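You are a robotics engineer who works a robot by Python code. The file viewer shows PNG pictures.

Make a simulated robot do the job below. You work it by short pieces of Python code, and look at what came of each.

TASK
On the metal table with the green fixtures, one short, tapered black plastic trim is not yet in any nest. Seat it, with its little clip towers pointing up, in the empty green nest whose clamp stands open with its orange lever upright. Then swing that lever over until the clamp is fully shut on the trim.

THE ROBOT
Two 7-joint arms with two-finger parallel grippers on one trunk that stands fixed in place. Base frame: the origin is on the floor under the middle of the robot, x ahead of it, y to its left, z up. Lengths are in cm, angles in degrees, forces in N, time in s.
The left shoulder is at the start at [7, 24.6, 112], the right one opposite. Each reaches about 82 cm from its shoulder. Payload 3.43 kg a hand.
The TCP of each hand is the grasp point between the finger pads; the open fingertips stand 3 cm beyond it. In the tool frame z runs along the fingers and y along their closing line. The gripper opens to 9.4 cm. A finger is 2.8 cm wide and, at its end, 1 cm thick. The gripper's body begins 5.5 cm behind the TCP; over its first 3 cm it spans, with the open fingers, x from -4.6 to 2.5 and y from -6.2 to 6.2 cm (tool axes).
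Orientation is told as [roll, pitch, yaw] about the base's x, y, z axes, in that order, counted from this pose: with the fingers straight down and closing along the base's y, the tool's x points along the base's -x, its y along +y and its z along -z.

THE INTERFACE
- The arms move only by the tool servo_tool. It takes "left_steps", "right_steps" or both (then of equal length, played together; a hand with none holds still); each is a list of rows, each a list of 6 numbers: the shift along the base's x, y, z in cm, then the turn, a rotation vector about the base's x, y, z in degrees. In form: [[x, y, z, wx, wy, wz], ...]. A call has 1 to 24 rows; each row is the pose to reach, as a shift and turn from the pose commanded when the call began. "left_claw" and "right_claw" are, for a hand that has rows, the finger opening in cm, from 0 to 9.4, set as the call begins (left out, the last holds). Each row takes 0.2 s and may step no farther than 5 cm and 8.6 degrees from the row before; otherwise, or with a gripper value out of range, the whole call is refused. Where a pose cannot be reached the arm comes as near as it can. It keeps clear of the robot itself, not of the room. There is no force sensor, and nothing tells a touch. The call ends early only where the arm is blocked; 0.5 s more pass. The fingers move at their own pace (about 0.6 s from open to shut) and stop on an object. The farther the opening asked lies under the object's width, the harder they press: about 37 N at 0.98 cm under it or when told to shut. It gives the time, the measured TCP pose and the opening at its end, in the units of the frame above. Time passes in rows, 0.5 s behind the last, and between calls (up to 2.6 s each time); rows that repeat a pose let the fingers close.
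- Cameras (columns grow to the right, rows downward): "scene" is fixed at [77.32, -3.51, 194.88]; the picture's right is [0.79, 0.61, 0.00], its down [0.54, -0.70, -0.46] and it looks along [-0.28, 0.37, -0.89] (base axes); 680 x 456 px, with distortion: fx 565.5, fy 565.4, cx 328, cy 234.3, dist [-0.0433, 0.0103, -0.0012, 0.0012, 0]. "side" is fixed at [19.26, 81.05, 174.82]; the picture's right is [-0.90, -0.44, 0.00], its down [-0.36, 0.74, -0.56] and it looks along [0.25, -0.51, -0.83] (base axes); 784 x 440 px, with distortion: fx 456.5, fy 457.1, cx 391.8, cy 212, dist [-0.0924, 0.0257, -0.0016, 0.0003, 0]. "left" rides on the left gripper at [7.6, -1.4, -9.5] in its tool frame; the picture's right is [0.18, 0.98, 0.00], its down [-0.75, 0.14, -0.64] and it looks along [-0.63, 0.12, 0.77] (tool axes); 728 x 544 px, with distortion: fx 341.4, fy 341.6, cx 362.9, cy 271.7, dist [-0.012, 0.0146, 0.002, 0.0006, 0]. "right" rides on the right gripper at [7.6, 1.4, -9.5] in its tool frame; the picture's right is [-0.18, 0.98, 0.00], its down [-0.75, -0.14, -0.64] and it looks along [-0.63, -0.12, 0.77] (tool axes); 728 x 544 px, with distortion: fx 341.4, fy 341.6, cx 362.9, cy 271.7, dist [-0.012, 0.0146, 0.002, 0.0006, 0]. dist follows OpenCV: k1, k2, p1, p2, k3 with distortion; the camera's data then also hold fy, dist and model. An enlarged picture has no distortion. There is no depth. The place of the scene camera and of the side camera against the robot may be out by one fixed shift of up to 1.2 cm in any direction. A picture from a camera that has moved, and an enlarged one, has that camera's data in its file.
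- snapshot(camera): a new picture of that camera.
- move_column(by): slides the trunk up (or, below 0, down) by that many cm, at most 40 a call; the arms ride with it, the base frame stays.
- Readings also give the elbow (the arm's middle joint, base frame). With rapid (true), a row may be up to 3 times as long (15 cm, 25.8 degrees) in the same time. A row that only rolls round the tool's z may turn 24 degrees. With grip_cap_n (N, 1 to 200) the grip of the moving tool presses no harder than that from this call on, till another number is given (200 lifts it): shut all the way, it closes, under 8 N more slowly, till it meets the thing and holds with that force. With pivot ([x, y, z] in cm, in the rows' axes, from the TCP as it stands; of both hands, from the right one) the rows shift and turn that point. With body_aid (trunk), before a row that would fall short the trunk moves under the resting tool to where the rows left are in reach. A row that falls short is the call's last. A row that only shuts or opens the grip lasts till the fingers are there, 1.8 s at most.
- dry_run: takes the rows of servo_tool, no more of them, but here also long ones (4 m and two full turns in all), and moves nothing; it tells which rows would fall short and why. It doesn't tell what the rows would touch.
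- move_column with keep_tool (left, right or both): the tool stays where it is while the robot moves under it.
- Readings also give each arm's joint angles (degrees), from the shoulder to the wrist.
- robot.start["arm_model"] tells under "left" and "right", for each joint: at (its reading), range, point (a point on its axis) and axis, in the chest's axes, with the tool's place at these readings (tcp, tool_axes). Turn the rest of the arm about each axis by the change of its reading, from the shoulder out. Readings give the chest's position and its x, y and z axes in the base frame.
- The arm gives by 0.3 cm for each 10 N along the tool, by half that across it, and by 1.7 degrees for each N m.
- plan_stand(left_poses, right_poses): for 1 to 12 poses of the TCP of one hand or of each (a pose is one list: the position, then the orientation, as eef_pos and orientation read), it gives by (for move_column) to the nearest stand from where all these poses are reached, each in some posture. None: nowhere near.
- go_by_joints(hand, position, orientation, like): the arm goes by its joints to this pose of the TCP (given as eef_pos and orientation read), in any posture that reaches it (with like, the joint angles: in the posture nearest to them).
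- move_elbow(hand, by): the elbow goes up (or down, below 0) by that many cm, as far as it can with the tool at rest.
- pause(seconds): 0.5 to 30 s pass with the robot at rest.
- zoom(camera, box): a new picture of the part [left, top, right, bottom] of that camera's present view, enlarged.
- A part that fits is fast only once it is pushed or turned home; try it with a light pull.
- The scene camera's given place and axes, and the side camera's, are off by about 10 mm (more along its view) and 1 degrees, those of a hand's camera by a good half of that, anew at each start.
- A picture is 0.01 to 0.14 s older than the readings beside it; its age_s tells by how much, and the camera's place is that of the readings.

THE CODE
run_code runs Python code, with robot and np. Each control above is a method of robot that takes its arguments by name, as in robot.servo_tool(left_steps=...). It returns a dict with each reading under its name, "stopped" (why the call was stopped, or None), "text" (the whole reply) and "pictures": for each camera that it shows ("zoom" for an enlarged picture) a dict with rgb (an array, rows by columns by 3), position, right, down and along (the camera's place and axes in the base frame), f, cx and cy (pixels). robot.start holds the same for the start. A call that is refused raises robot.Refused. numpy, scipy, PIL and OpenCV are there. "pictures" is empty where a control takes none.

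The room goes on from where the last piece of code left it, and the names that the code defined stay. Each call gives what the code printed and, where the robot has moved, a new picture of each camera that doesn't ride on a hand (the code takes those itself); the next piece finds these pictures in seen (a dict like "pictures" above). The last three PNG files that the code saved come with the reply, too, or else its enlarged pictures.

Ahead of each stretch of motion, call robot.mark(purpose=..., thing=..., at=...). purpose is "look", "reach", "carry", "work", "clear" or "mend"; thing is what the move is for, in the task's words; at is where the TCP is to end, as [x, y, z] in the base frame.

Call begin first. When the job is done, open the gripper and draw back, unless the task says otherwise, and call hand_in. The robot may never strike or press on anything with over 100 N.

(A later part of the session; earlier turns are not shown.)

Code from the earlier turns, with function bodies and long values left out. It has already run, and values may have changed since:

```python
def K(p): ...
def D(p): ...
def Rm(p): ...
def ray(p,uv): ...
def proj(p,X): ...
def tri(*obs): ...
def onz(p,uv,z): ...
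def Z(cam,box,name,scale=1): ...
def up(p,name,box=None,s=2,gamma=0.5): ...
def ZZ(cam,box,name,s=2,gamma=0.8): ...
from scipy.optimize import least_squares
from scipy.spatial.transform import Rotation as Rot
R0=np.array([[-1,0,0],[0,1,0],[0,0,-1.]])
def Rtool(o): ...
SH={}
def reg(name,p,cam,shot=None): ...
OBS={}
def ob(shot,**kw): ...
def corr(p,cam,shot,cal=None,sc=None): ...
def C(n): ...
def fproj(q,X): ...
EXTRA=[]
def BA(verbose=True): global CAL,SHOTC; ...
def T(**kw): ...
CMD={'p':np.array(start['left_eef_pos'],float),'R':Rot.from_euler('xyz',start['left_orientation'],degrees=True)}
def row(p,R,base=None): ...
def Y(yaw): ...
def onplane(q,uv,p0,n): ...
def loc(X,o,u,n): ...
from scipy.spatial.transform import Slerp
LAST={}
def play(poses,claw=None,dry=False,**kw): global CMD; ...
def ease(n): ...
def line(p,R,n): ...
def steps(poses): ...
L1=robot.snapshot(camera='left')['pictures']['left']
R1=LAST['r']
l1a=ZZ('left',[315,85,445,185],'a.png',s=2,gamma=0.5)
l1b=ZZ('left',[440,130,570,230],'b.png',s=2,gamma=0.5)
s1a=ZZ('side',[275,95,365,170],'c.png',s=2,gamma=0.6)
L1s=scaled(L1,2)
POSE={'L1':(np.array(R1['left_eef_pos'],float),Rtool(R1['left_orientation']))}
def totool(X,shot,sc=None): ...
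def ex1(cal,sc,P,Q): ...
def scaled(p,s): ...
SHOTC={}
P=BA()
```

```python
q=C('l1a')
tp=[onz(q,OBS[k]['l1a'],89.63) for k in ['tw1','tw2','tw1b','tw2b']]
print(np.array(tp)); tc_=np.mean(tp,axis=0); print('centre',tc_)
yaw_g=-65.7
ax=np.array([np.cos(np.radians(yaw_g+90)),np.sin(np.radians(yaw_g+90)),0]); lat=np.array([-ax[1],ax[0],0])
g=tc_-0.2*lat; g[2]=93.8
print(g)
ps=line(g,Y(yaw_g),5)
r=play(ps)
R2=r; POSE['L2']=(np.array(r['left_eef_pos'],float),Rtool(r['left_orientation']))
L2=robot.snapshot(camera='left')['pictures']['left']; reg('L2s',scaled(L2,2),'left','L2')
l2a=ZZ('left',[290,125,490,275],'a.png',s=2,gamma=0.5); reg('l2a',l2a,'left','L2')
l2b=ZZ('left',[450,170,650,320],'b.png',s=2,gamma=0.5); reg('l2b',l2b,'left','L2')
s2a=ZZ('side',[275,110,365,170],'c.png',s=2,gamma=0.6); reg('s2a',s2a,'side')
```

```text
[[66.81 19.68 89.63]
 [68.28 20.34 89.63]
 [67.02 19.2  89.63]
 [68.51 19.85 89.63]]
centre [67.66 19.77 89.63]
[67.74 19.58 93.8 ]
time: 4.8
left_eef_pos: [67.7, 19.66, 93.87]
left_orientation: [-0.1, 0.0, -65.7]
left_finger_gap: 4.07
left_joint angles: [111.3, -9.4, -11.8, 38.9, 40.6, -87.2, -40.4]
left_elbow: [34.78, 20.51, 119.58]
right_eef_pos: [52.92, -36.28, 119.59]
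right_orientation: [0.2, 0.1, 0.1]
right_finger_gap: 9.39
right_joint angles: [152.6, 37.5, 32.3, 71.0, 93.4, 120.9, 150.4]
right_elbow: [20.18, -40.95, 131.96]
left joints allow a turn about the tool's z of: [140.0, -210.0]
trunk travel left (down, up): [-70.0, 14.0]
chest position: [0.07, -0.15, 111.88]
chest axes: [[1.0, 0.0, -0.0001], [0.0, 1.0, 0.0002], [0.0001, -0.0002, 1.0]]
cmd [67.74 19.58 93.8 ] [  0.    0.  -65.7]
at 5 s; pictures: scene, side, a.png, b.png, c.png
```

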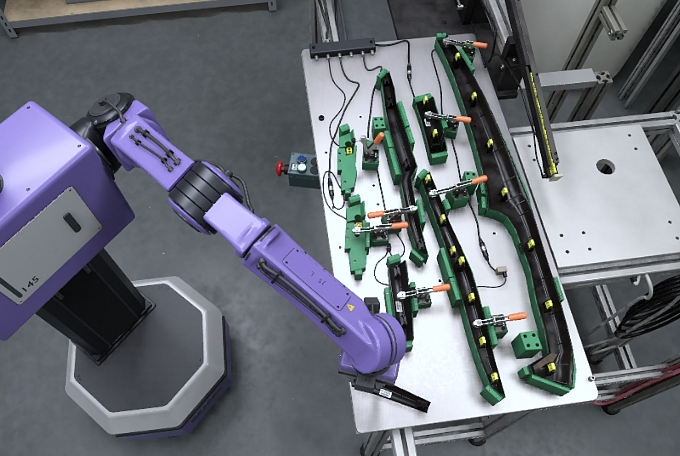

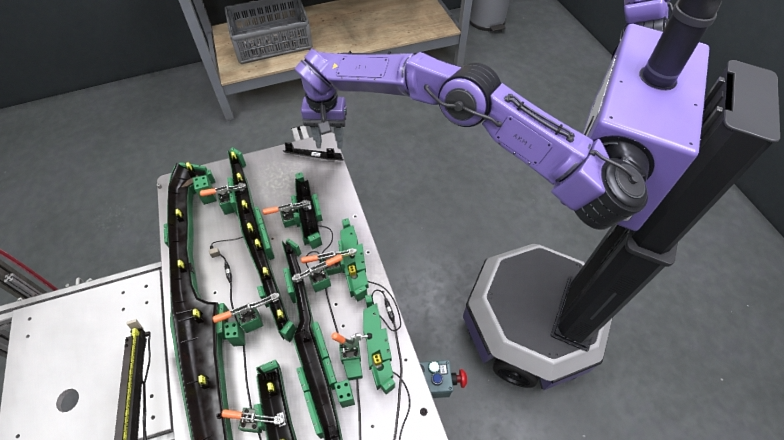

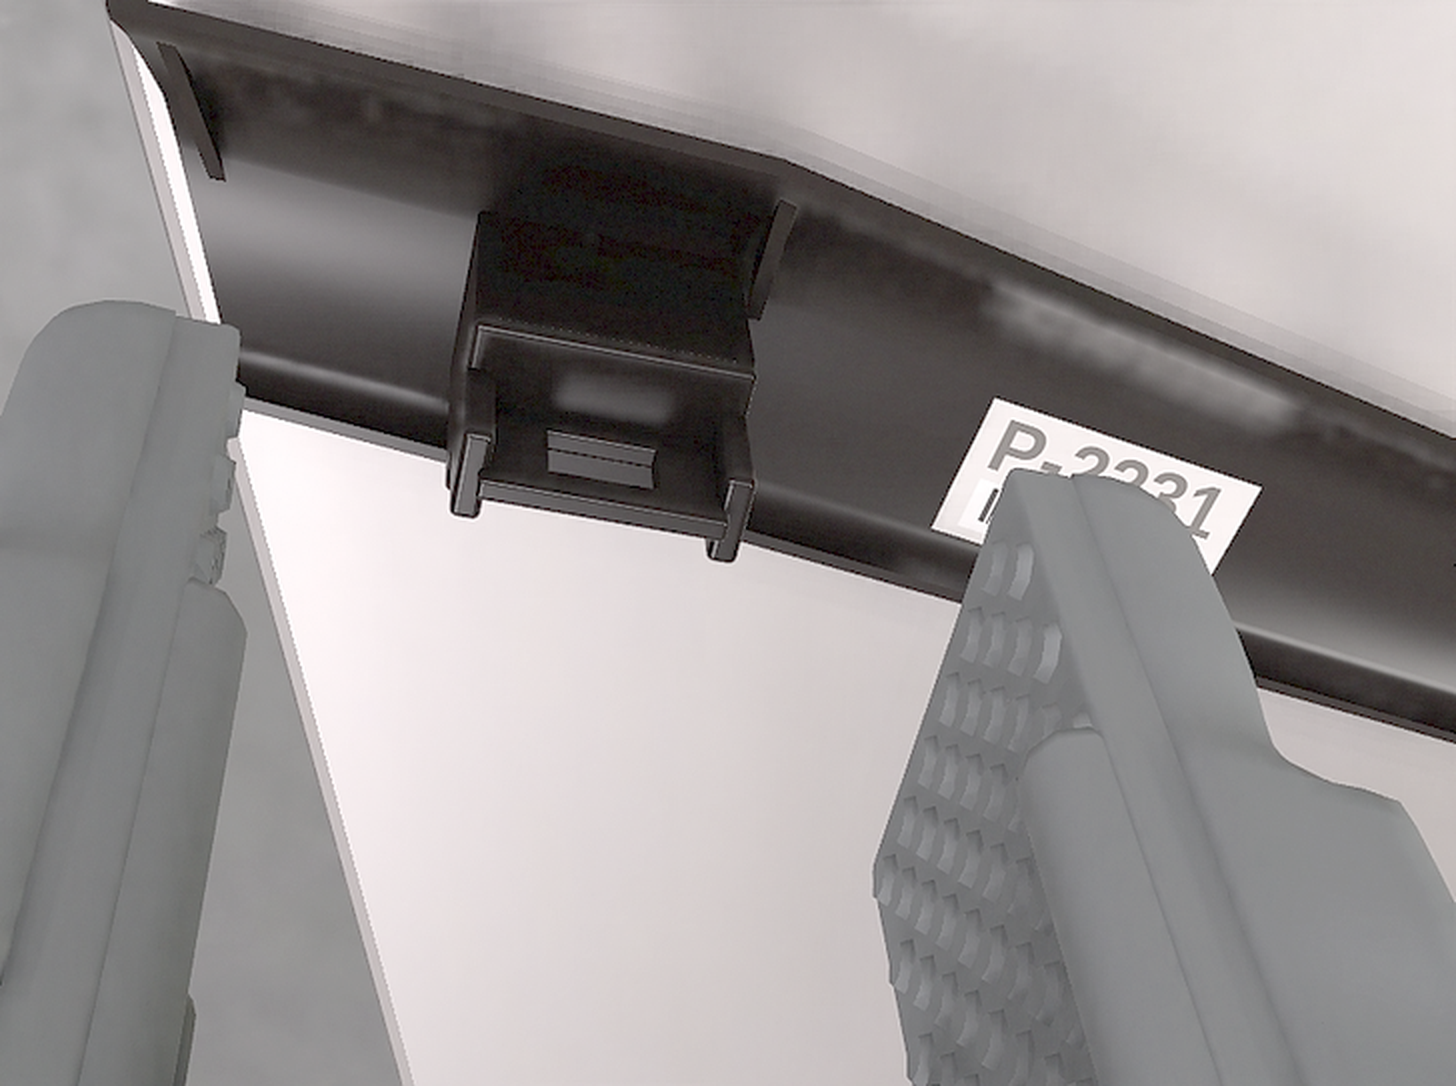

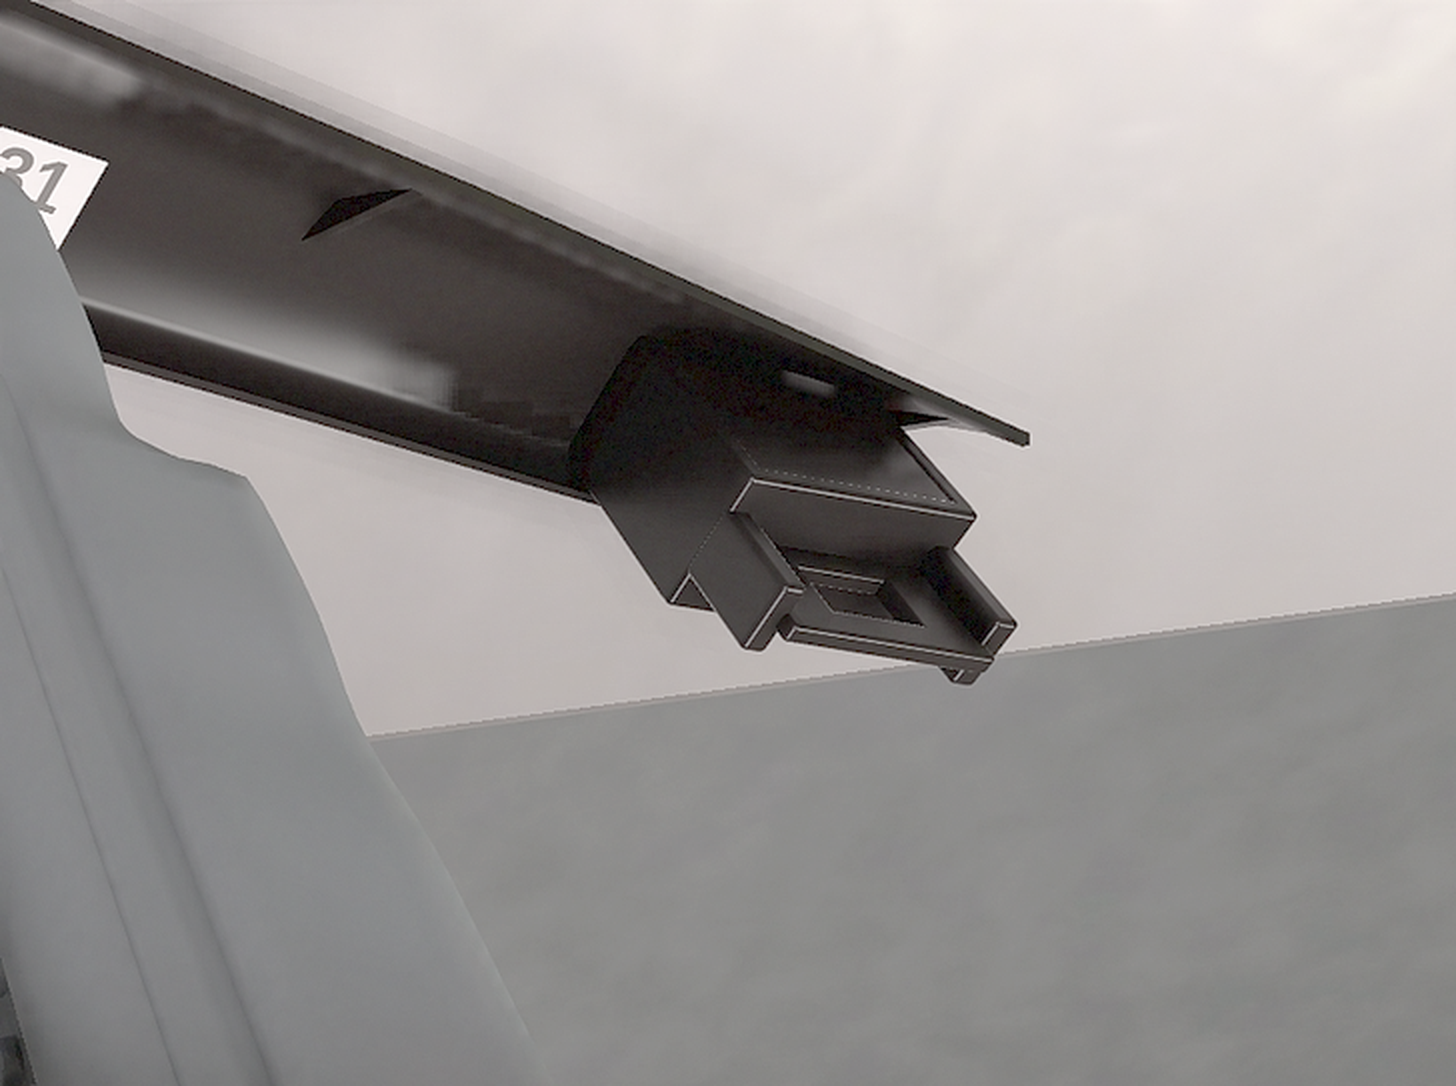

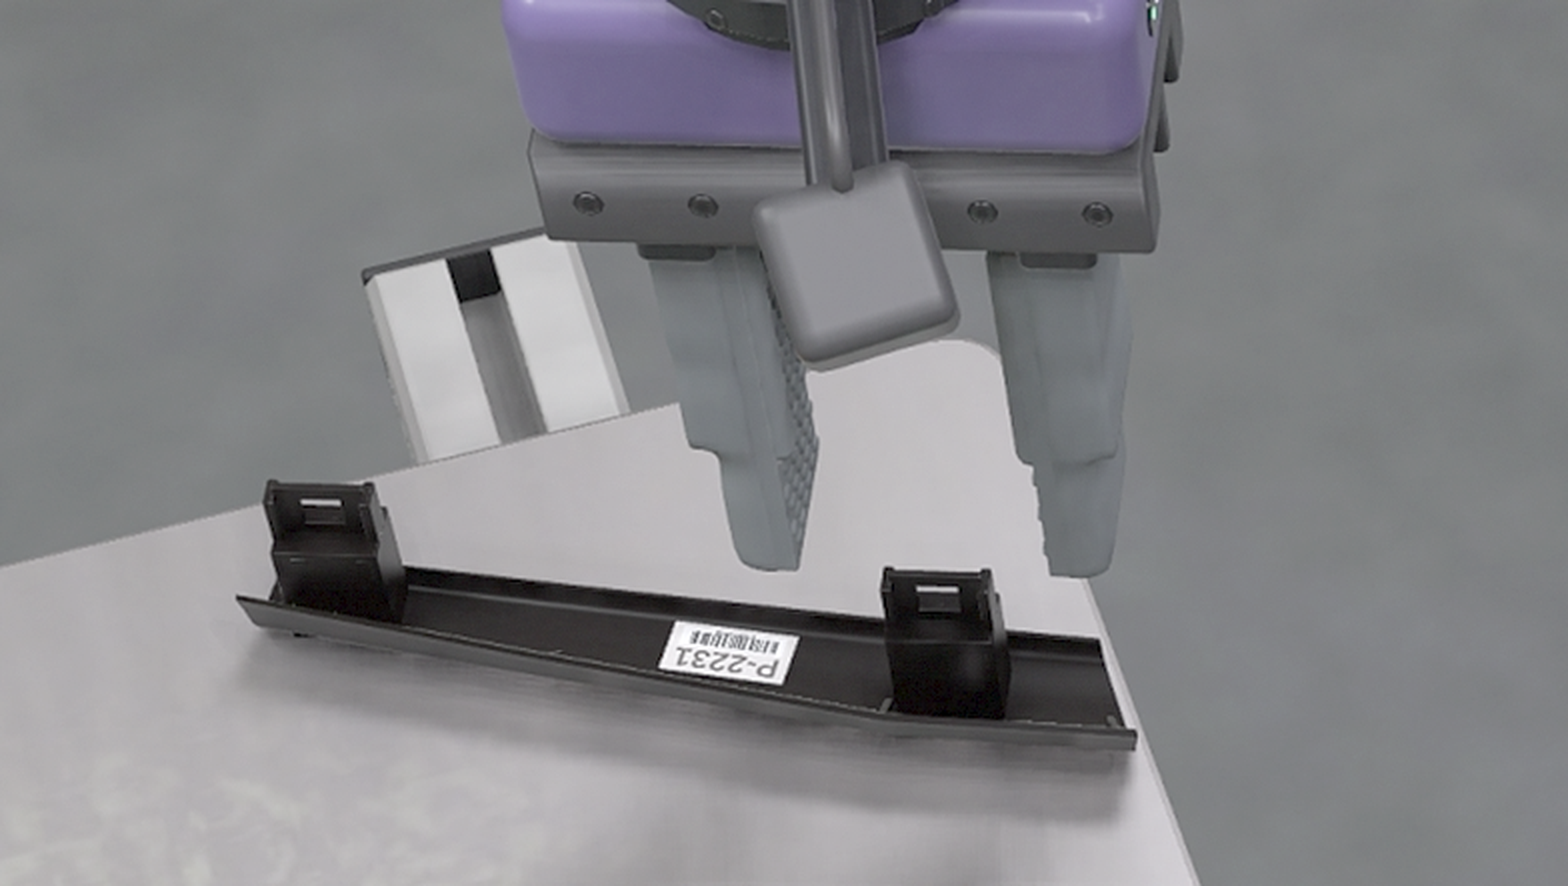

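```python
ob('l2a',lab1=(996,397),lab2=(1262,488),lab4=(931,527),bend=(783,158),tw1=(479,436),tw2=(740,484),tw1b=(463,514),tw2b=(721,558),dw1=(480,326),dw2=(754,377))
ob('l2b',lab2=(108,162),n_far=(1028,437),tn1=(791,591),tn2=(1005,624),tn1b=(753,648),dn1=(753,480),dn2=(974,517))
ob('s2a',gs1b=(1097,213),gs2b=(982,211),gs3b=(702,206),gs4b=(587,203))
ob('L2s',gs1b=(281,702),gs2b=(540,730),gs3b=(1086,789),gs4b=(1283,811))
def ex2(cal,sc,P,Q):
    r=[]
    for k in '1234': r+=list((totool(P['gs'+k],'L1',sc)-totool(P['gs'+k+'b'],'L2',sc))/0.02)
    return r
EXTRA[:]=[ex1,ex2]
for k in ['tw1b','tw2b','tn1b']: OBS[k].pop('l2a',None); OBS[k].pop('l2b',None)
P=BA()
for k in ['gs1','gs2','gs3','gs4','ft1','ft2']: print(k,totool(P[k],'L1'))
for k in ['lab1','lab2','lab3','lab4','w_far','bend','n_far','w_near','tw1','tw2','dw1','dw2','tn1','tn2','dn1','dn2','hole1','hole4','s1']: print(k,P[k])
q=C('l2a')
tp=[onz(q,uv,P['tw1'][2]) for uv in [(479,436),(740,484),(463,514),(721,558)]]
print(np.array(tp)); tc_=np.mean(tp,axis=0); print('centre',tc_)
for a,b in [('tw1','tw2'),('dw1','dw2'),('tn1','tn2'),('dn1','dn2'),('lab4','lab3'),('lab1','lab2'),('w_far','bend'),('bend','n_far')]:
    d=P[b]-P[a]; print(a,b,np.degrees(np.arctan2(d[1],d[0])),np.linalg.norm(d))
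zn=P['w_near'][2]
print('near edge',[onz(C('l1a'),uv,zn) for uv in [(284,672),(540,742),(900,846),(1456,1017)]],[onz(C('l1b'),uv,zn) for uv in [(0,500),(400,625),(765,736)]])
print('near edge scene',[onz(C('ta'),uv,zn) for uv in [(154,362),(1184,738)]])
```

```text
res tn1 tb [0.03 0.13]
  res tn2 tb [0.02 0.16]
  res gs4 L1s [-0.12 -0.02]
  res gs4b L2s [0.12 0.01]
cost 110.73606212777447 428
{'scene': array([ 0.19,  0.4 ,  0.26,  0.08,  0.2 , -0.34]), 'side': array([-0.29,  1.12,  0.8 , -0.19,  0.5 ,  0.03]), 'left': array([-0.36,  0.46,  0.66, -0.19, -0.26, -0.  ])}
{'L0': array([-0.01,  0.02,  0.  ,  0.02, -0.04,  0.08]), 'L1': array([ 0.08, -0.05, -0.04, -0.01,  0.03, -0.03]), 'L2': array([-0.06,  0.03,  0.04,  0.07,  0.01, -0.01])}
gs1 [ 2.4  -3.97 -6.34]
gs2 [ 2.42 -2.17 -6.34]
gs3 [ 2.39  2.19 -6.33]
gs4 [ 2.4   3.98 -6.34]
ft1 [ 1.5  -2.12  2.94]
ft2 [1.43 2.1  2.99]
lab1 [70.74 20.69 85.96]
lab2 [72.87 21.31 85.97]
lab3 [73.18 20.24 85.97]
lab4 [71.03 19.63 85.99]
w_far [63.96 19.86 87.24]
bend [68.01 21.43 87.1 ]
n_far [79.63 23.97 87.19]
w_near [66.01 17.68 86.46]
tw1 [66.85 19.64 89.57]
tw2 [68.32 20.3  89.57]
dw1 [66.85 19.64 87.87]
dw2 [68.51 20.4  87.88]
tn1 [77.37 22.44 89.3 ]
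tn2 [78.93 23.12 89.23]
dn1 [77.42 22.68 88.03]
dn2 [79.04 23.42 88.07]
hole1 [43.08 57.04 85.76]
hole4 [46.52 39.84 85.75]
s1 [38.18 52.66 87.85]
[[66.85 19.69 89.57]
 [68.3  20.33 89.57]
 [67.05 19.22 89.57]
 [68.51 19.88 89.57]]
centre [67.68 19.78 89.57]
tw1 tw2 24.09200503070676 1.61120588929599
dw1 dw2 24.35413417570515 1.8311485652922739
tn1 tn2 23.27816101310471 1.7040307497319416
dn1 dn2 24.68015340758141 1.7760039055626529
lab4 lab3 15.8927660907782 2.237259649360904
lab1 lab2 16.054936784762226 2.2229056372874094
w_far bend 21.21525667313745 4.350171642586067
bend n_far 12.320219867546527 11.895805342341943
near edge [array([66.05, 17.61, 86.46]), array([67.57, 18.15, 86.46]), array([69.8 , 18.9 , 86.46]), array([73.46, 20.06, 86.46])] [array([72.75, 19.83, 86.46]), array([75.5 , 20.69, 86.46]), array([78.11, 21.53, 86.46])]
near edge scene [array([66.01, 17.64, 86.46]), array([80.17, 22.14, 86.46])]
at 5 s; pictures: none, as the robot has not moved
```

```python
TRIM0={k:P[k].copy() for k in ['lab1','lab2','lab3','lab4','w_far','bend','n_far','w_near','tw1','tw2','dw1','dw2','tn1','tn2','dn1','dn2']}
TRIM0['n_near']=onz(C('ta'),(1184,738),zn); TRIM0['tc']=tc_.copy()
ZTAB0=85.78
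g=np.array([67.76,19.58,90.27])
r=play(line(g,Y(-65.7),4))
r=play([(g,Y(-65.7))]*2,claw=0,grip_cap_n=28)
R3=r; POSE['L3']=(np.array(r['left_eef_pos'],float),Rtool(r['left_orientation']))
L3=robot.snapshot(camera='left')['pictures']['left']; reg('L3s',scaled(L3,2),'left','L3')
l3a=ZZ('left',[280,130,480,280],'a.png',s=2,gamma=0.5); reg('l3a',l3a,'left','L3')
l3b=ZZ('left',[460,200,680,365],'b.png',s=2,gamma=0.5); reg('l3b',l3b,'left','L3')
s3a=ZZ('side',[275,110,365,170],'c.png',s=2,gamma=0.6); reg('s3a',s3a,'side')
```

```text
time: 6.1
left_eef_pos: [67.58, 19.73, 90.28]
left_orientation: [-0.1, 0.0, -65.7]
left_finger_gap: 4.07
left_joint angles: [107.6, -9.4, -12.0, 38.3, 39.3, -83.3, -41.9]
left_elbow: [35.37, 20.63, 117.95]
right_eef_pos: [52.93, -36.27, 119.59]
right_orientation: [0.2, 0.1, 0.1]
right_finger_gap: 9.39
right_joint angles: [152.6, 37.5, 32.3, 71.0, 93.4, 120.9, 150.4]
right_elbow: [20.18, -40.95, 131.96]
left joints allow a turn about the tool's z of: [140.0, -220.0]
trunk travel left (down, up): [-70.0, 14.0]
chest position: [0.08, -0.14, 111.88]
chest axes: [[1.0, 0.0, -0.0002], [0.0, 1.0, 0.0001], [0.0002, -0.0001, 1.0]]
cmd [67.76 19.58 90.27] [  0.    0.  -65.7]
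time: 7.3
left_eef_pos: [67.58, 19.75, 90.27]
left_orientation: [-0.1, -0.1, -65.8]
left_finger_gap: 1.8
left_joint angles: [107.6, -9.4, -12.0, 38.3, 39.2, -83.3, -41.9]
left_elbow: [35.37, 20.63, 117.95]
right_eef_pos: [52.92, -36.27, 119.59]
right_orientation: [0.2, 0.1, 0.1]
right_finger_gap: 9.39
right_joint angles: [152.6, 37.5, 32.3, 71.0, 93.4, 120.9, 150.4]
right_elbow: [20.18, -40.95, 131.96]
left joints allow a turn about the tool's z of: [140.0, -220.0]
trunk travel left (down, up): [-70.0, 14.0]
chest position: [0.07, -0.14, 111.88]
chest axes: [[1.0, 0.0, -0.0001], [0.0, 1.0, 0.0001], [0.0001, -0.0001, 1.0]]
cmd [67.76 19.58 90.27] [  0.    0.  -65.7]
at 7 s; pictures: scene, side, a.png, b.png, c.png
```

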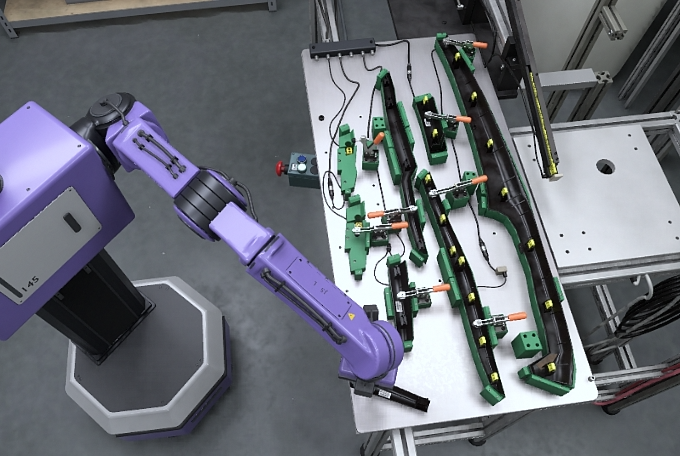

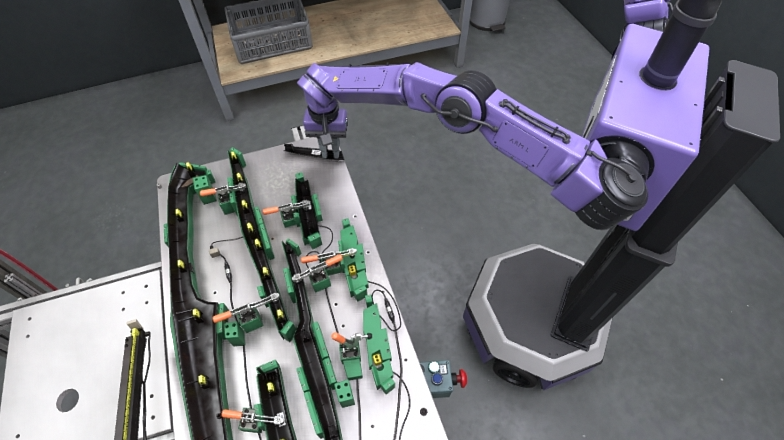

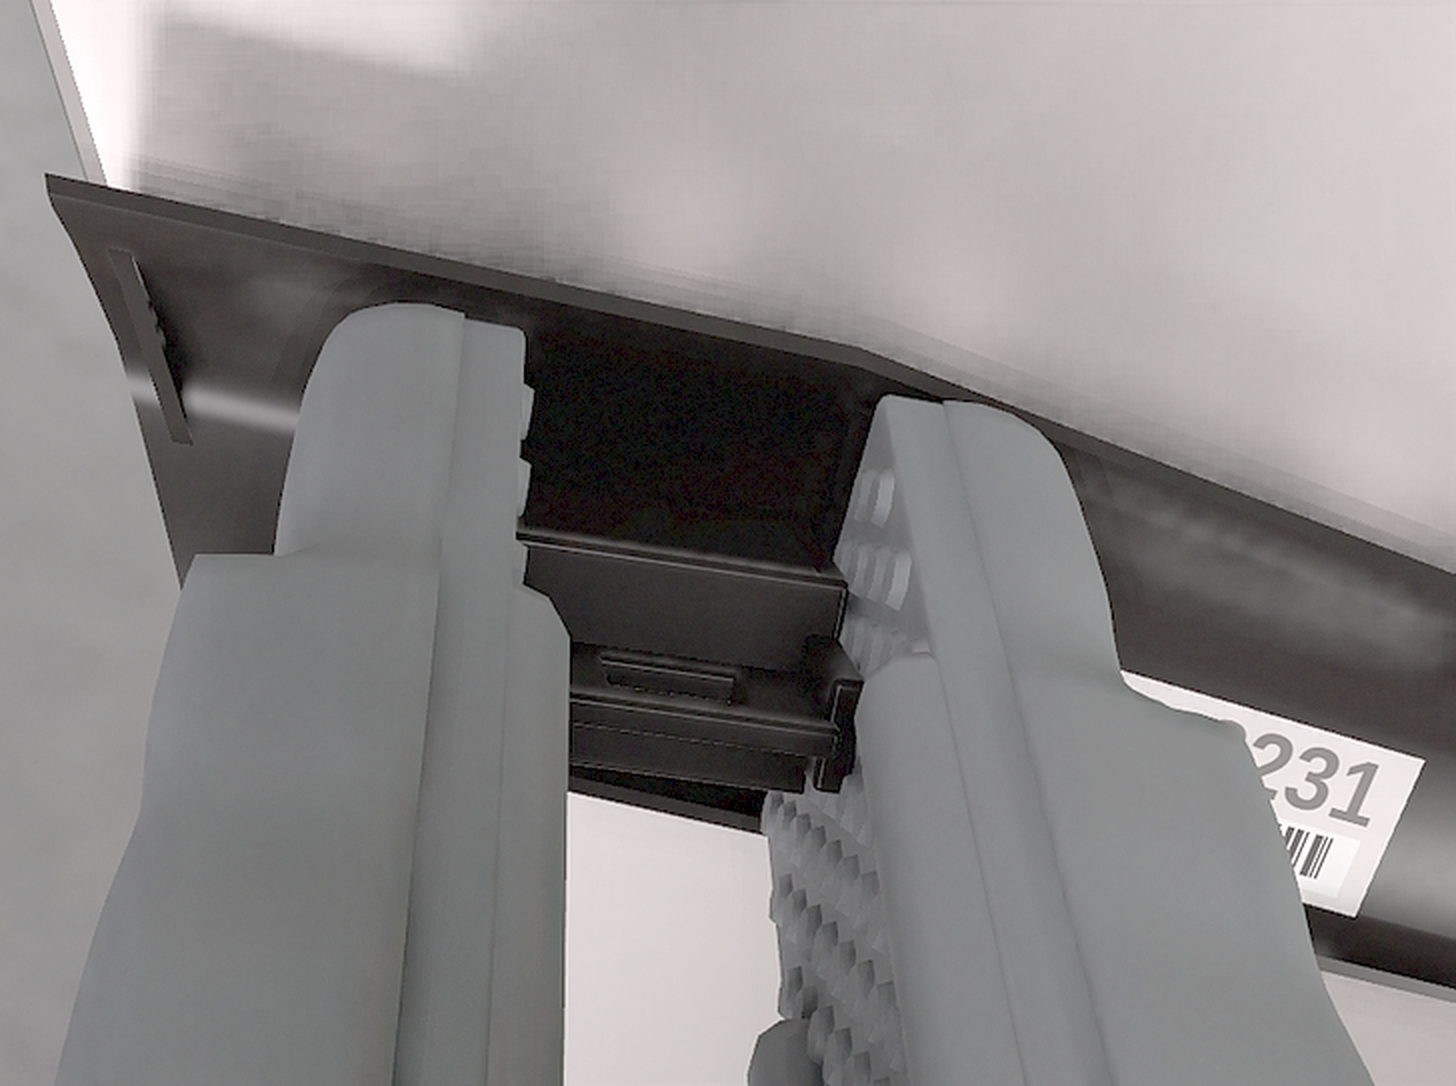

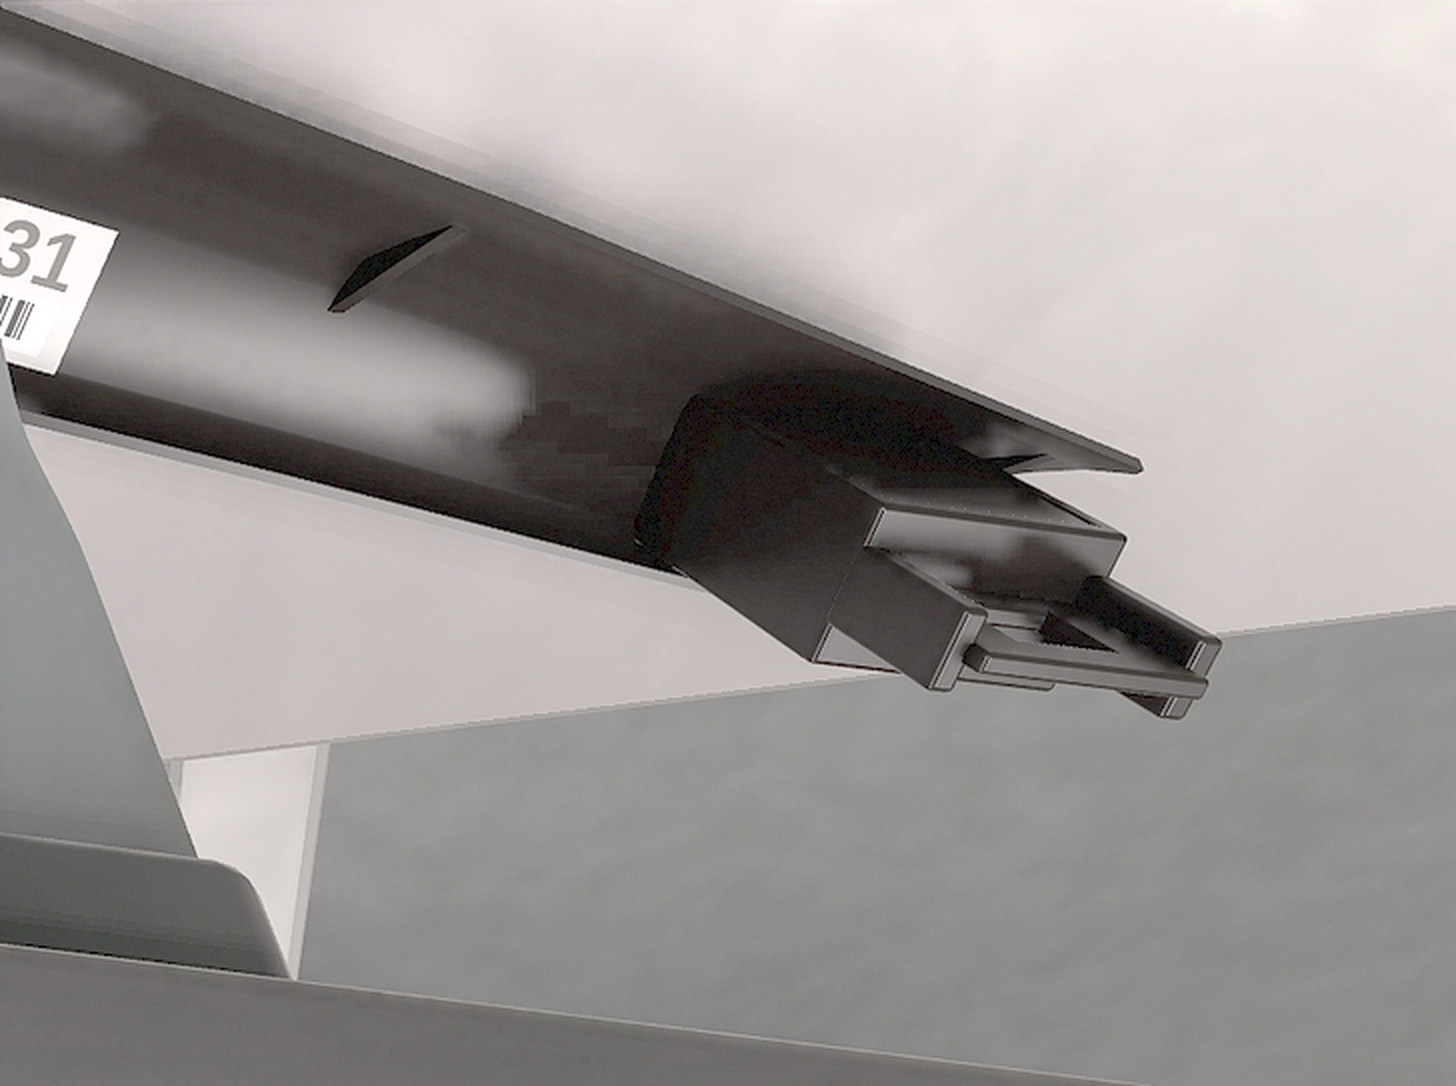

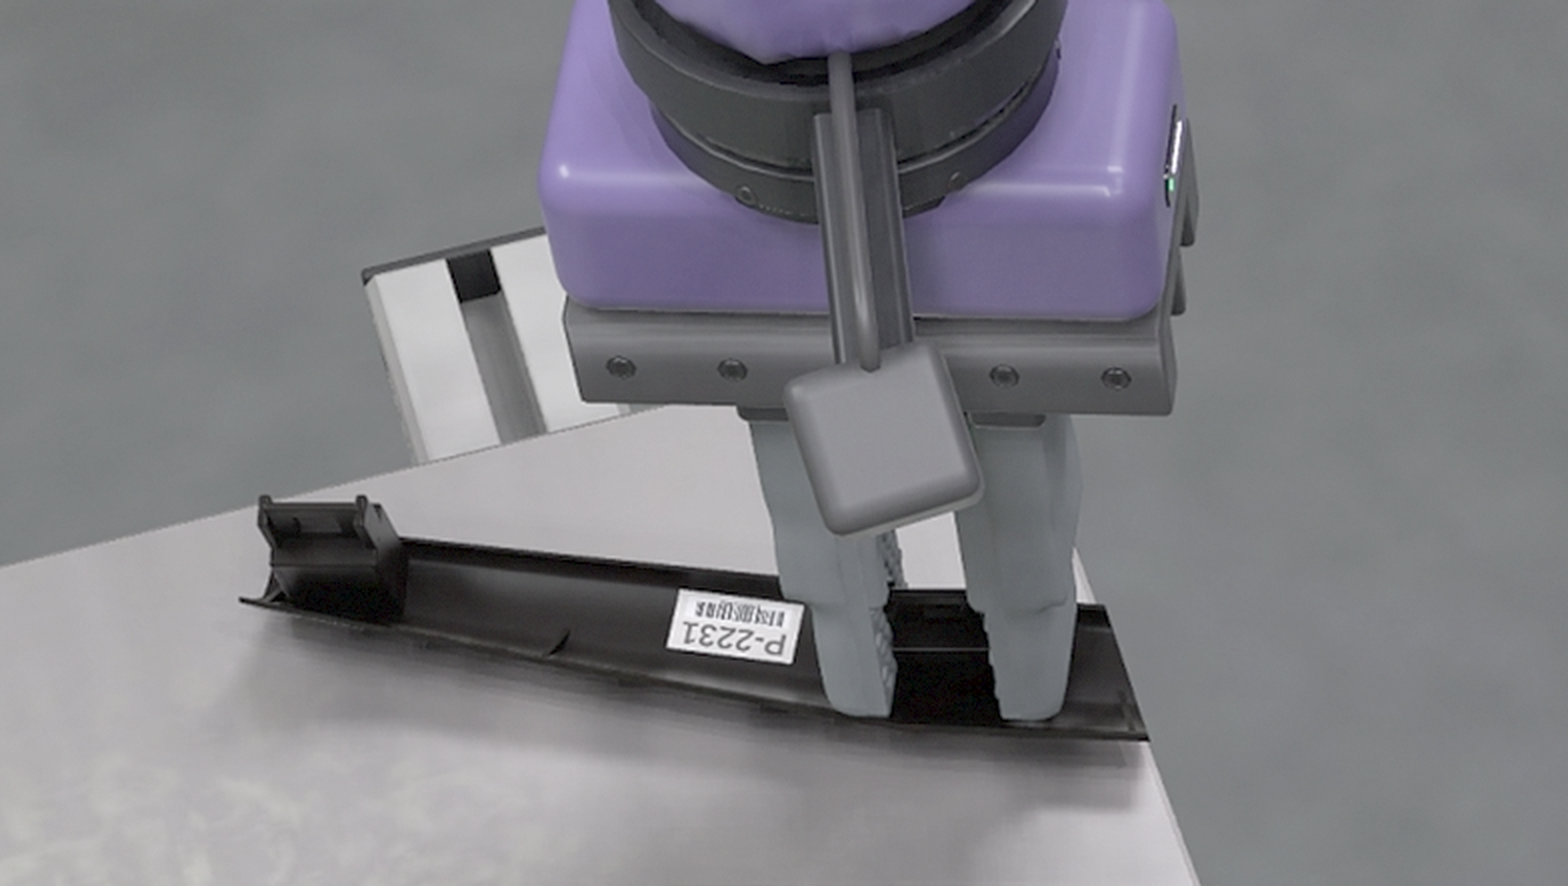

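```python
def fit_trim(obs,x0=None,verbose=True):
    c0=TRIM0['tc']
    def tf(x,X): return Rot.from_rotvec(np.radians(x[3:])).apply(X-c0)+c0+x[:3]
    items=[(C(s) if isinstance(s,str) else s,k,uv) for s,d in obs for k,uv in d.items()]
    def res(x):
        r=[]
        for q,k,uv in items:
            X=tf(x,TRIM0[k]); d=np.linalg.norm(X-q['position'])/q['f']
            r+=list((fproj(q,X)-np.array(uv))*d)
        return np.array(r)/0.04
    sol=least_squares(res,np.zeros(6) if x0 is None else x0,loss='soft_l1')
    if verbose:
        rr=res(sol.x).reshape(-1,2)*0.04
        print('fit',sol.x,'rms',np.sqrt((rr**2).mean()))
        for (q,k,uv),e in zip(items,rr):
            if np.linalg.norm(e)>0.1: print('  ',k,uv,e)
    return sol.x,{k:tf(sol.x,v) for k,v in TRIM0.items()}
o3=[('l3a',dict(w_far=(46,174),bend=(862,348),lab2=(1426,761),lab3=(1354,917),dw2=(846,586),tw2=(850,681))),
('l3b',dict(lab2=(118,231),lab3=(54,375),n_far=(1141,465),dn1=(884,508),dn2=(1124,537),tn1=(976,614),tn2=(1211,643))),
('s3a',dict(lab1=(793,665),lab2=(666,647),lab3=(680,589),lab4=(805,603),w_far=(1148,738),n_far=(240,599),w_near=(1104,606)))]
x3,T3=fit_trim(o3)
print('rot along ax, lat, z',x3[3:]@ax,x3[3:]@lat,x3[5])
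for k,v in T3.items(): print(k,v,totool(v,'L3'))
x3b,_=fit_trim(o3[:2])
```

```text
fit [ -0.36   0.58   0.02 -15.53  -5.63   0.89] rms 0.029068031874797357
rot along ax, lat, z -16.470470339059474 1.2549912961058143 0.8929947339972922
lab1 [70.72 20.36 86.18] [-0.72  3.12  4.09]
lab2 [72.84 21.02 86.23] [-0.99  5.33  4.03]
lab3 [73.16 20.   86.54] [-2.05  5.2   3.73]
lab4 [71.01 19.36 86.52] [-1.76  2.98  3.74]
w_far [63.85 19.71 86.98] [ 1.5  -3.41  3.29]
bend [67.89 21.3  86.82] [1.29 0.93 3.45]
n_far [79.44 24.1  87.32] [-0.89 12.61  2.93]
w_near [65.97 17.46 87.02] [-1.43 -2.4   3.26]
tw1 [66.5  20.2  89.56] [ 0.86 -0.8   0.71]
tw2 [67.96 20.88 89.52] [0.87 0.81 0.75]
dw1 [66.66 19.75 87.92] [ 0.38 -0.83  2.35]
dw2 [68.32 20.53 87.89] [0.41 1.   2.38]
tn1 [76.99 23.13 89.54] [-0.77  9.97  0.72]
tn2 [78.55 23.81 89.44] [-0.79 11.67  0.81]
dn1 [77.17 23.02 88.27] [-0.95 10.09  1.98]
dn2 [78.77 23.79 88.26] [-0.9  11.86  2.  ]
n_near [80.06 22.16 87.17] [-2.91 12.38  3.09]
tc [67.32 20.36 89.6 ] [0.67 0.02 0.67]
fit [ -0.36   0.57   0.   -15.49  -5.78   0.91] rms 0.03140691485811579
at 7 s; pictures: none, as the robot has not moved
```

```python
NO_=dict(narrowL=dict(na=(473,783),nb=(819,103),nc=(118,563)),narrowR=dict(na=(614,741),nb=(716,160),nc=(238,702)),
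  k1=dict(na=(646,574),nb=(714,322),nc=(494,626)),
  tip=dict(na=(644,281),nb=(757,615),nc=(968,402)),step=dict(na=(430,556),nb=(891,303),nc=(462,331)),step_in=dict(na=(478,553),nb=(854,309),nc=(471,399)),
  cornerL=dict(na=(431,317),nb=(936,540),nc=(873,120)),
  lipW=dict(na=(607,101),nb=(815,768),nc=(1283,215)),lipN=dict(nb=(778,611),nc=(1013,369)),
  blkL=dict(na=(447,309),nb=(921,555),nc=(895,142)),blkW=dict(na=(447,193),nb=(946,680),nc=(1108,20)),lipfootW=dict(na=(570,144),nc=(1218,174)),pad=dict(na=(588,224),nb=(783,366)))
NEST={k:T(**o)[0] for k,o in NO_.items()}
for k in ['stop_small','stop_big','s1','s2','s3','senA','senB','lever','cs1','cs2']: NEST[k]=P[k]
for k,v in NEST.items(): print(k,v)
ZBED=np.mean([NEST[k][2] for k in ['narrowL','narrowR','tip','step','cornerL','blkL','blkW']]); print('bed',ZBED)
def seat(theta,wfar_xy,dz=0):
    Rz=Y(theta); o=TRIM0['w_far']
    t=np.array([wfar_xy[0],wfar_xy[1],o[2]+ZBED-ZTAB0+dz])
    return {k:Rz.apply(v-o)+t for k,v in TRIM0.items()}
def kabsch(A,B):
    ca_,cb_=A.mean(0),B.mean(0); Rr,_=Rot.align_vectors(B-cb_,A-ca_); return Rr,cb_-Rr.apply(ca_)
TOOLPTS={k:totool(v,'L3') for k,v in T3.items()}
def tcp_for(S):
    ks=list(S); Rr,t=kabsch(np.array([TOOLPTS[k] for k in ks]),np.array([S[k] for k in ks]))
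    return t,Rr*Rot.from_matrix(R0).inv()
S=seat(-69,NEST['lipW'][:2]+np.array([-0.1,-0.15]))
for k in ['w_far','bend','n_far','n_near','w_near','tc']: print(k,S[k])
pS,RS=tcp_for(S); print(pS,RS.as_euler('xyz',degrees=True))
axN=Y(-69).apply(ax); latN=Y(-69).apply(lat)
hov=pS-3.3*latN+np.array([0,0,4.5])
print(play([(CMD['p']+[0,0,10],CMD['R']),(hov+[0,0,5],RS),(hov,RS),(pS+[0,0,2.5],RS),(pS,RS)],dry=True),hov)
```

```text
narrowL [38.85 50.34 87.78]
narrowR [40.48 52.91 87.81]
k1 [38.56 56.63 87.71]
tip [34.22 62.45 87.81]
step [34.83 54.29 87.76]
step_in [35.6  54.84 87.83]
cornerL [31.25 59.02 87.81]
lipW [31.24 65.1  88.78]
lipN [33.66 62.36 88.79]
blkL [31.41 59.47 87.76]
blkW [29.58 61.78 87.73]
lipfootW [30.88 64.4  87.79]
pad [35.19 58.79 94.36]
stop_small [40.61 50.45 89.25]
stop_big [29.32 64.01 89.52]
s1 [38.18 52.66 87.85]
s2 [33.7  56.47 87.84]
s3 [32.44 58.1  87.82]
senA [33.92 60.08 87.67]
senB [33.44 60.55 87.68]
lever [40.52 62.36 96.99]
cs1 [38.71 59.71 89.24]
cs2 [40.38 60.89 89.24]
bed 87.78021211727832
w_far [31.14 64.95 89.24]
bend [34.06 61.73 89.1 ]
n_far [40.6  51.79 89.19]
n_near [39.08 50.62 88.46]
w_near [29.84 62.25 88.46]
tc [32.4  61.44 91.57]
[31.79 60.88 92.03] [   1.03   16.38 -135.54]
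every row is in reach [29.47 58.54 96.53]
at 7 s; pictures: scene, side
```

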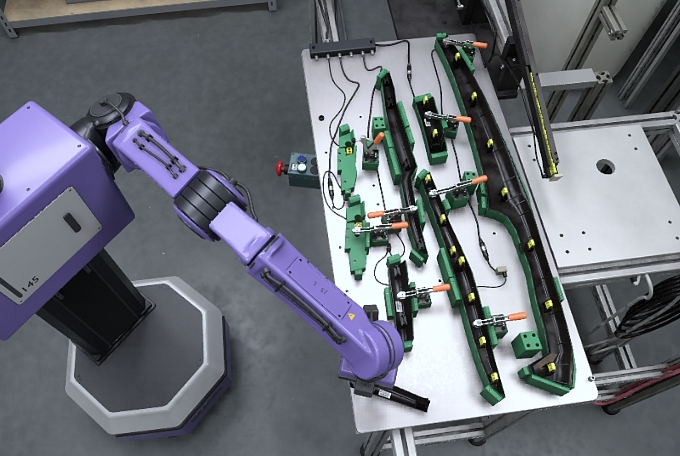

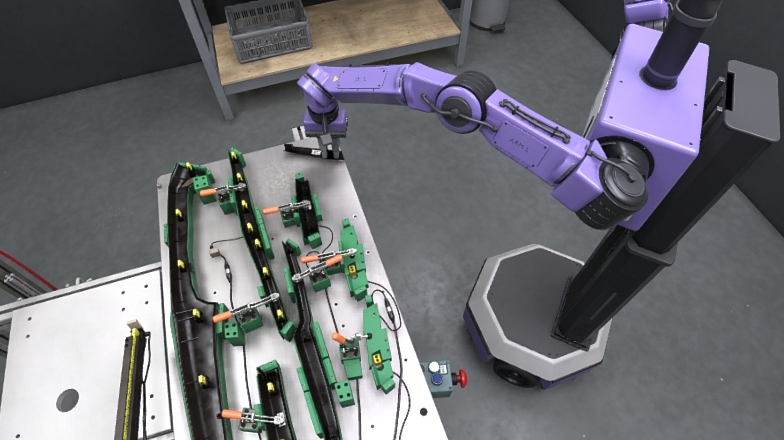

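```python
def bez(ctrl,n,R1,r0=0.0,r1=1.0):
    ctrl=np.array(ctrl,float)
    from scipy.special import comb
    m=len(ctrl)-1; t=np.linspace(0,1,400)
    B=np.array([comb(m,i)*t**i*(1-t)**(m-i) for i in range(m+1)]).T@ctrl
    s=np.r_[0,np.cumsum(np.linalg.norm(np.diff(B,axis=0),axis=1))]; s/=s[-1]
    e=ease(n); sl=Slerp([0,1],Rot.concatenate([CMD['R'],R1]))
    out=[]
    for v in e:
        p=np.array([np.interp(v,s,B[:,i]) for i in range(3)])
        w=np.clip((v-r0)/(r1-r0),0,1)
        out.append((p,sl(w)))
    return out
def boxpts(x,y,z,n=7): return np.array([[a,b,c] for a in np.linspace(*x,n) for b in np.linspace(*y,2*n) for c in np.linspace(*z,n)])
HAND=np.vstack([boxpts((-4.6,2.5),(-6.2,6.2),(-12,-5.5)),boxpts((5.5,11),(-3.8,1),(-13,-7.5),4),boxpts((-1.4,1.4),(-3,3),(-5.5,3),4)])
TRP=np.vstack([np.linspace(TOOLPTS[a],TOOLPTS[b],12) for a,b in [('w_far','bend'),('bend','n_far'),('w_near','n_near'),('tn1','dn2')]])
def seg(a,b,n=8): return np.linspace(np.array(a,float),np.array(b,float),n)
OBST=np.vstack([seg(NEST['pad'],NEST['pad']+[3.2,2.2,0.7]),seg(NEST['cs1']+[-0.6,0.9,1.4],NEST['pad']+[2.2,1.5,1.3]),seg(NEST['cs1']+[0.4,1.6,1.4],NEST['lever'])])
def clear(poses,pts):
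    out=[]
    for p,R in poses:
        W=(R.as_matrix()@R0@pts.T).T+p
        out.append((round(float(np.min(np.linalg.norm(W[:,None]-OBST[None],axis=2))),1),round(float(W[:,2].min()),1)))
    return out
ps=bez([CMD['p'],CMD['p']+[0,0,17],hov+[2,-5,9],hov],22,RS,0.06,0.95)
print(steps(ps)); 
for (p,R),a,b in zip(ps,clear(ps,HAND),clear(ps,TRP)): print(p,a,b)
print(play(ps,dry=True))
print(clear([(pS,RS),(pS+[0,0,2.5],RS)],HAND),clear([(pS,RS),(pS+[0,0,2.5],RS)],TRP))
```

```text
(np.float64(4.402317955159486), np.float64(5.7281503921461665))
[67.76 19.58 90.58] (39.3, 87.6) (48.7, 87.1)
[67.69 19.64 91.52] (39.3, 88.5) (48.5, 88.1)
[67.42 19.9  93.01] (39.1, 90.0) (48.1, 89.6)
[66.71 20.57 94.89] (38.3, 91.9) (47.1, 91.4)
[65.42 21.78 96.85] (37.0, 93.8) (45.2, 93.4)
[63.57 23.53 98.64] (35.0, 95.5) (42.5, 95.3)
[ 61.26  25.73 100.14] (32.7, 97.0) (39.2, 96.7)
[ 58.59  28.27 101.34] (30.0, 98.1) (35.5, 97.9)
[ 55.68  31.07 102.22] (27.3, 99.0) (31.5, 98.7)
[ 52.6   34.03 102.82] (24.5, 99.5) (27.3, 99.3)
[ 49.46  37.09 103.14] (22.0, 99.8) (23.0, 99.6)
[ 46.32  40.18 103.22] (19.3, 99.9) (18.8, 99.6)
[ 43.26  43.22 103.07] (15.3, 99.7) (14.8, 99.5)
[ 40.36  46.14 102.7 ] (11.6, 99.3) (11.1, 99.1)
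[ 37.69  48.89 102.14] (8.4, 98.8) (7.9, 98.5)
[ 35.31  51.39 101.4 ] (6.0, 98.0) (5.6, 97.8)
[ 33.29  53.6  100.52] (4.7, 97.2) (4.4, 96.9)
[31.68 55.45 99.53] (3.8, 96.2) (3.5, 96.0)
[30.52 56.88 98.49] (3.0, 95.2) (2.9, 94.9)
[29.84 57.86 97.51] (2.4, 94.2) (2.7, 93.9)
[29.54 58.38 96.79] (2.2, 93.5) (2.6, 93.2)
[29.47 58.54 96.53] (2.2, 93.2) (2.7, 93.0)
every row is in reach
[(1.2, 88.7), (1.0, 91.2)] [(3.2, 88.5), (2.6, 91.0)]
at 7 s; pictures: scene, side
```

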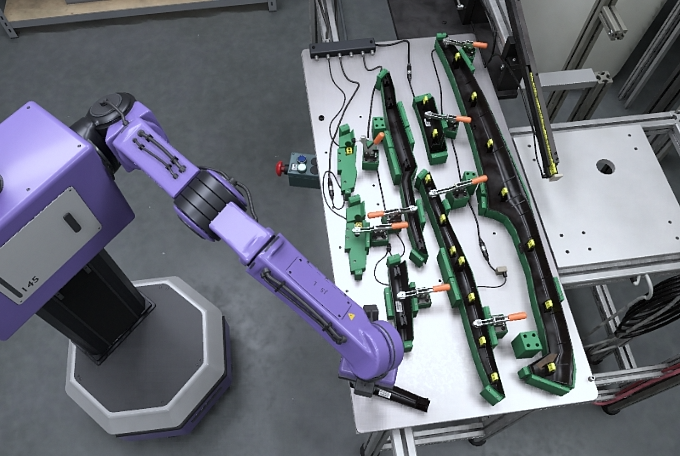

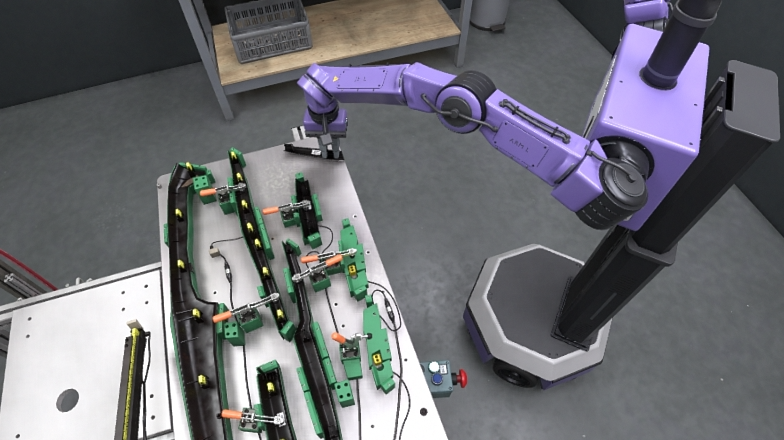

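```python
hov=pS-3.6*latN+np.array([0,0,4.3])
ps=bez([CMD['p'],CMD['p']+[0,0,17],hov+[1.5,-5.5,9],hov],23,RS,0.06,0.95)
robot.mark(purpose='carry',thing='short tapered black plastic trim',at=[float(v) for v in pS])
r=play(ps)
R4=r; POSE['L4']=(np.array(r['left_eef_pos'],float),Rtool(r['left_orientation']))
L4=robot.snapshot(camera='left')['pictures']['left']; reg('L4s',scaled(L4,2),'left','L4')
up(L4,'a.png',s=2,gamma=0.7)
l4a=ZZ('left',[280,130,480,280],'b.png',s=2,gamma=0.5); reg('l4a',l4a,'left','L4')
l4b=ZZ('left',[460,200,680,365],'c.png',s=2,gamma=0.5); reg('l4b',l4b,'left','L4')
```

```text
time: 13.7
left_eef_pos: [29.14, 58.42, 96.45]
left_orientation: [1.0, 16.5, -135.4]
left_finger_gap: 1.78
left_joint angles: [139.0, 131.8, 68.6, 122.7, -66.8, -135.5, -96.6]
left_elbow: [-3.74, 47.78, 98.39]
right_eef_pos: [52.91, -36.27, 119.59]
right_orientation: [0.2, 0.1, 0.1]
right_finger_gap: 9.39
right_joint angles: [152.6, 37.6, 32.3, 71.2, 93.4, 120.7, 150.6]
right_elbow: [20.15, -41.0, 132.23]
left joints allow a turn about the tool's z of: [90.0, -280.0]
trunk travel left (down, up): [-70.0, 14.0]
chest position: [-0.04, 0.04, 112.07]
chest axes: [[1.0, 0.0, 0.0], [0.0, 1.0, 0.0001], [0.0, -0.0001, 1.0]]
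cmd [29.26 58.33 96.33] [   1.03   16.38 -135.54]
at 14 s; pictures: scene, side, a.png, b.png, c.png
```

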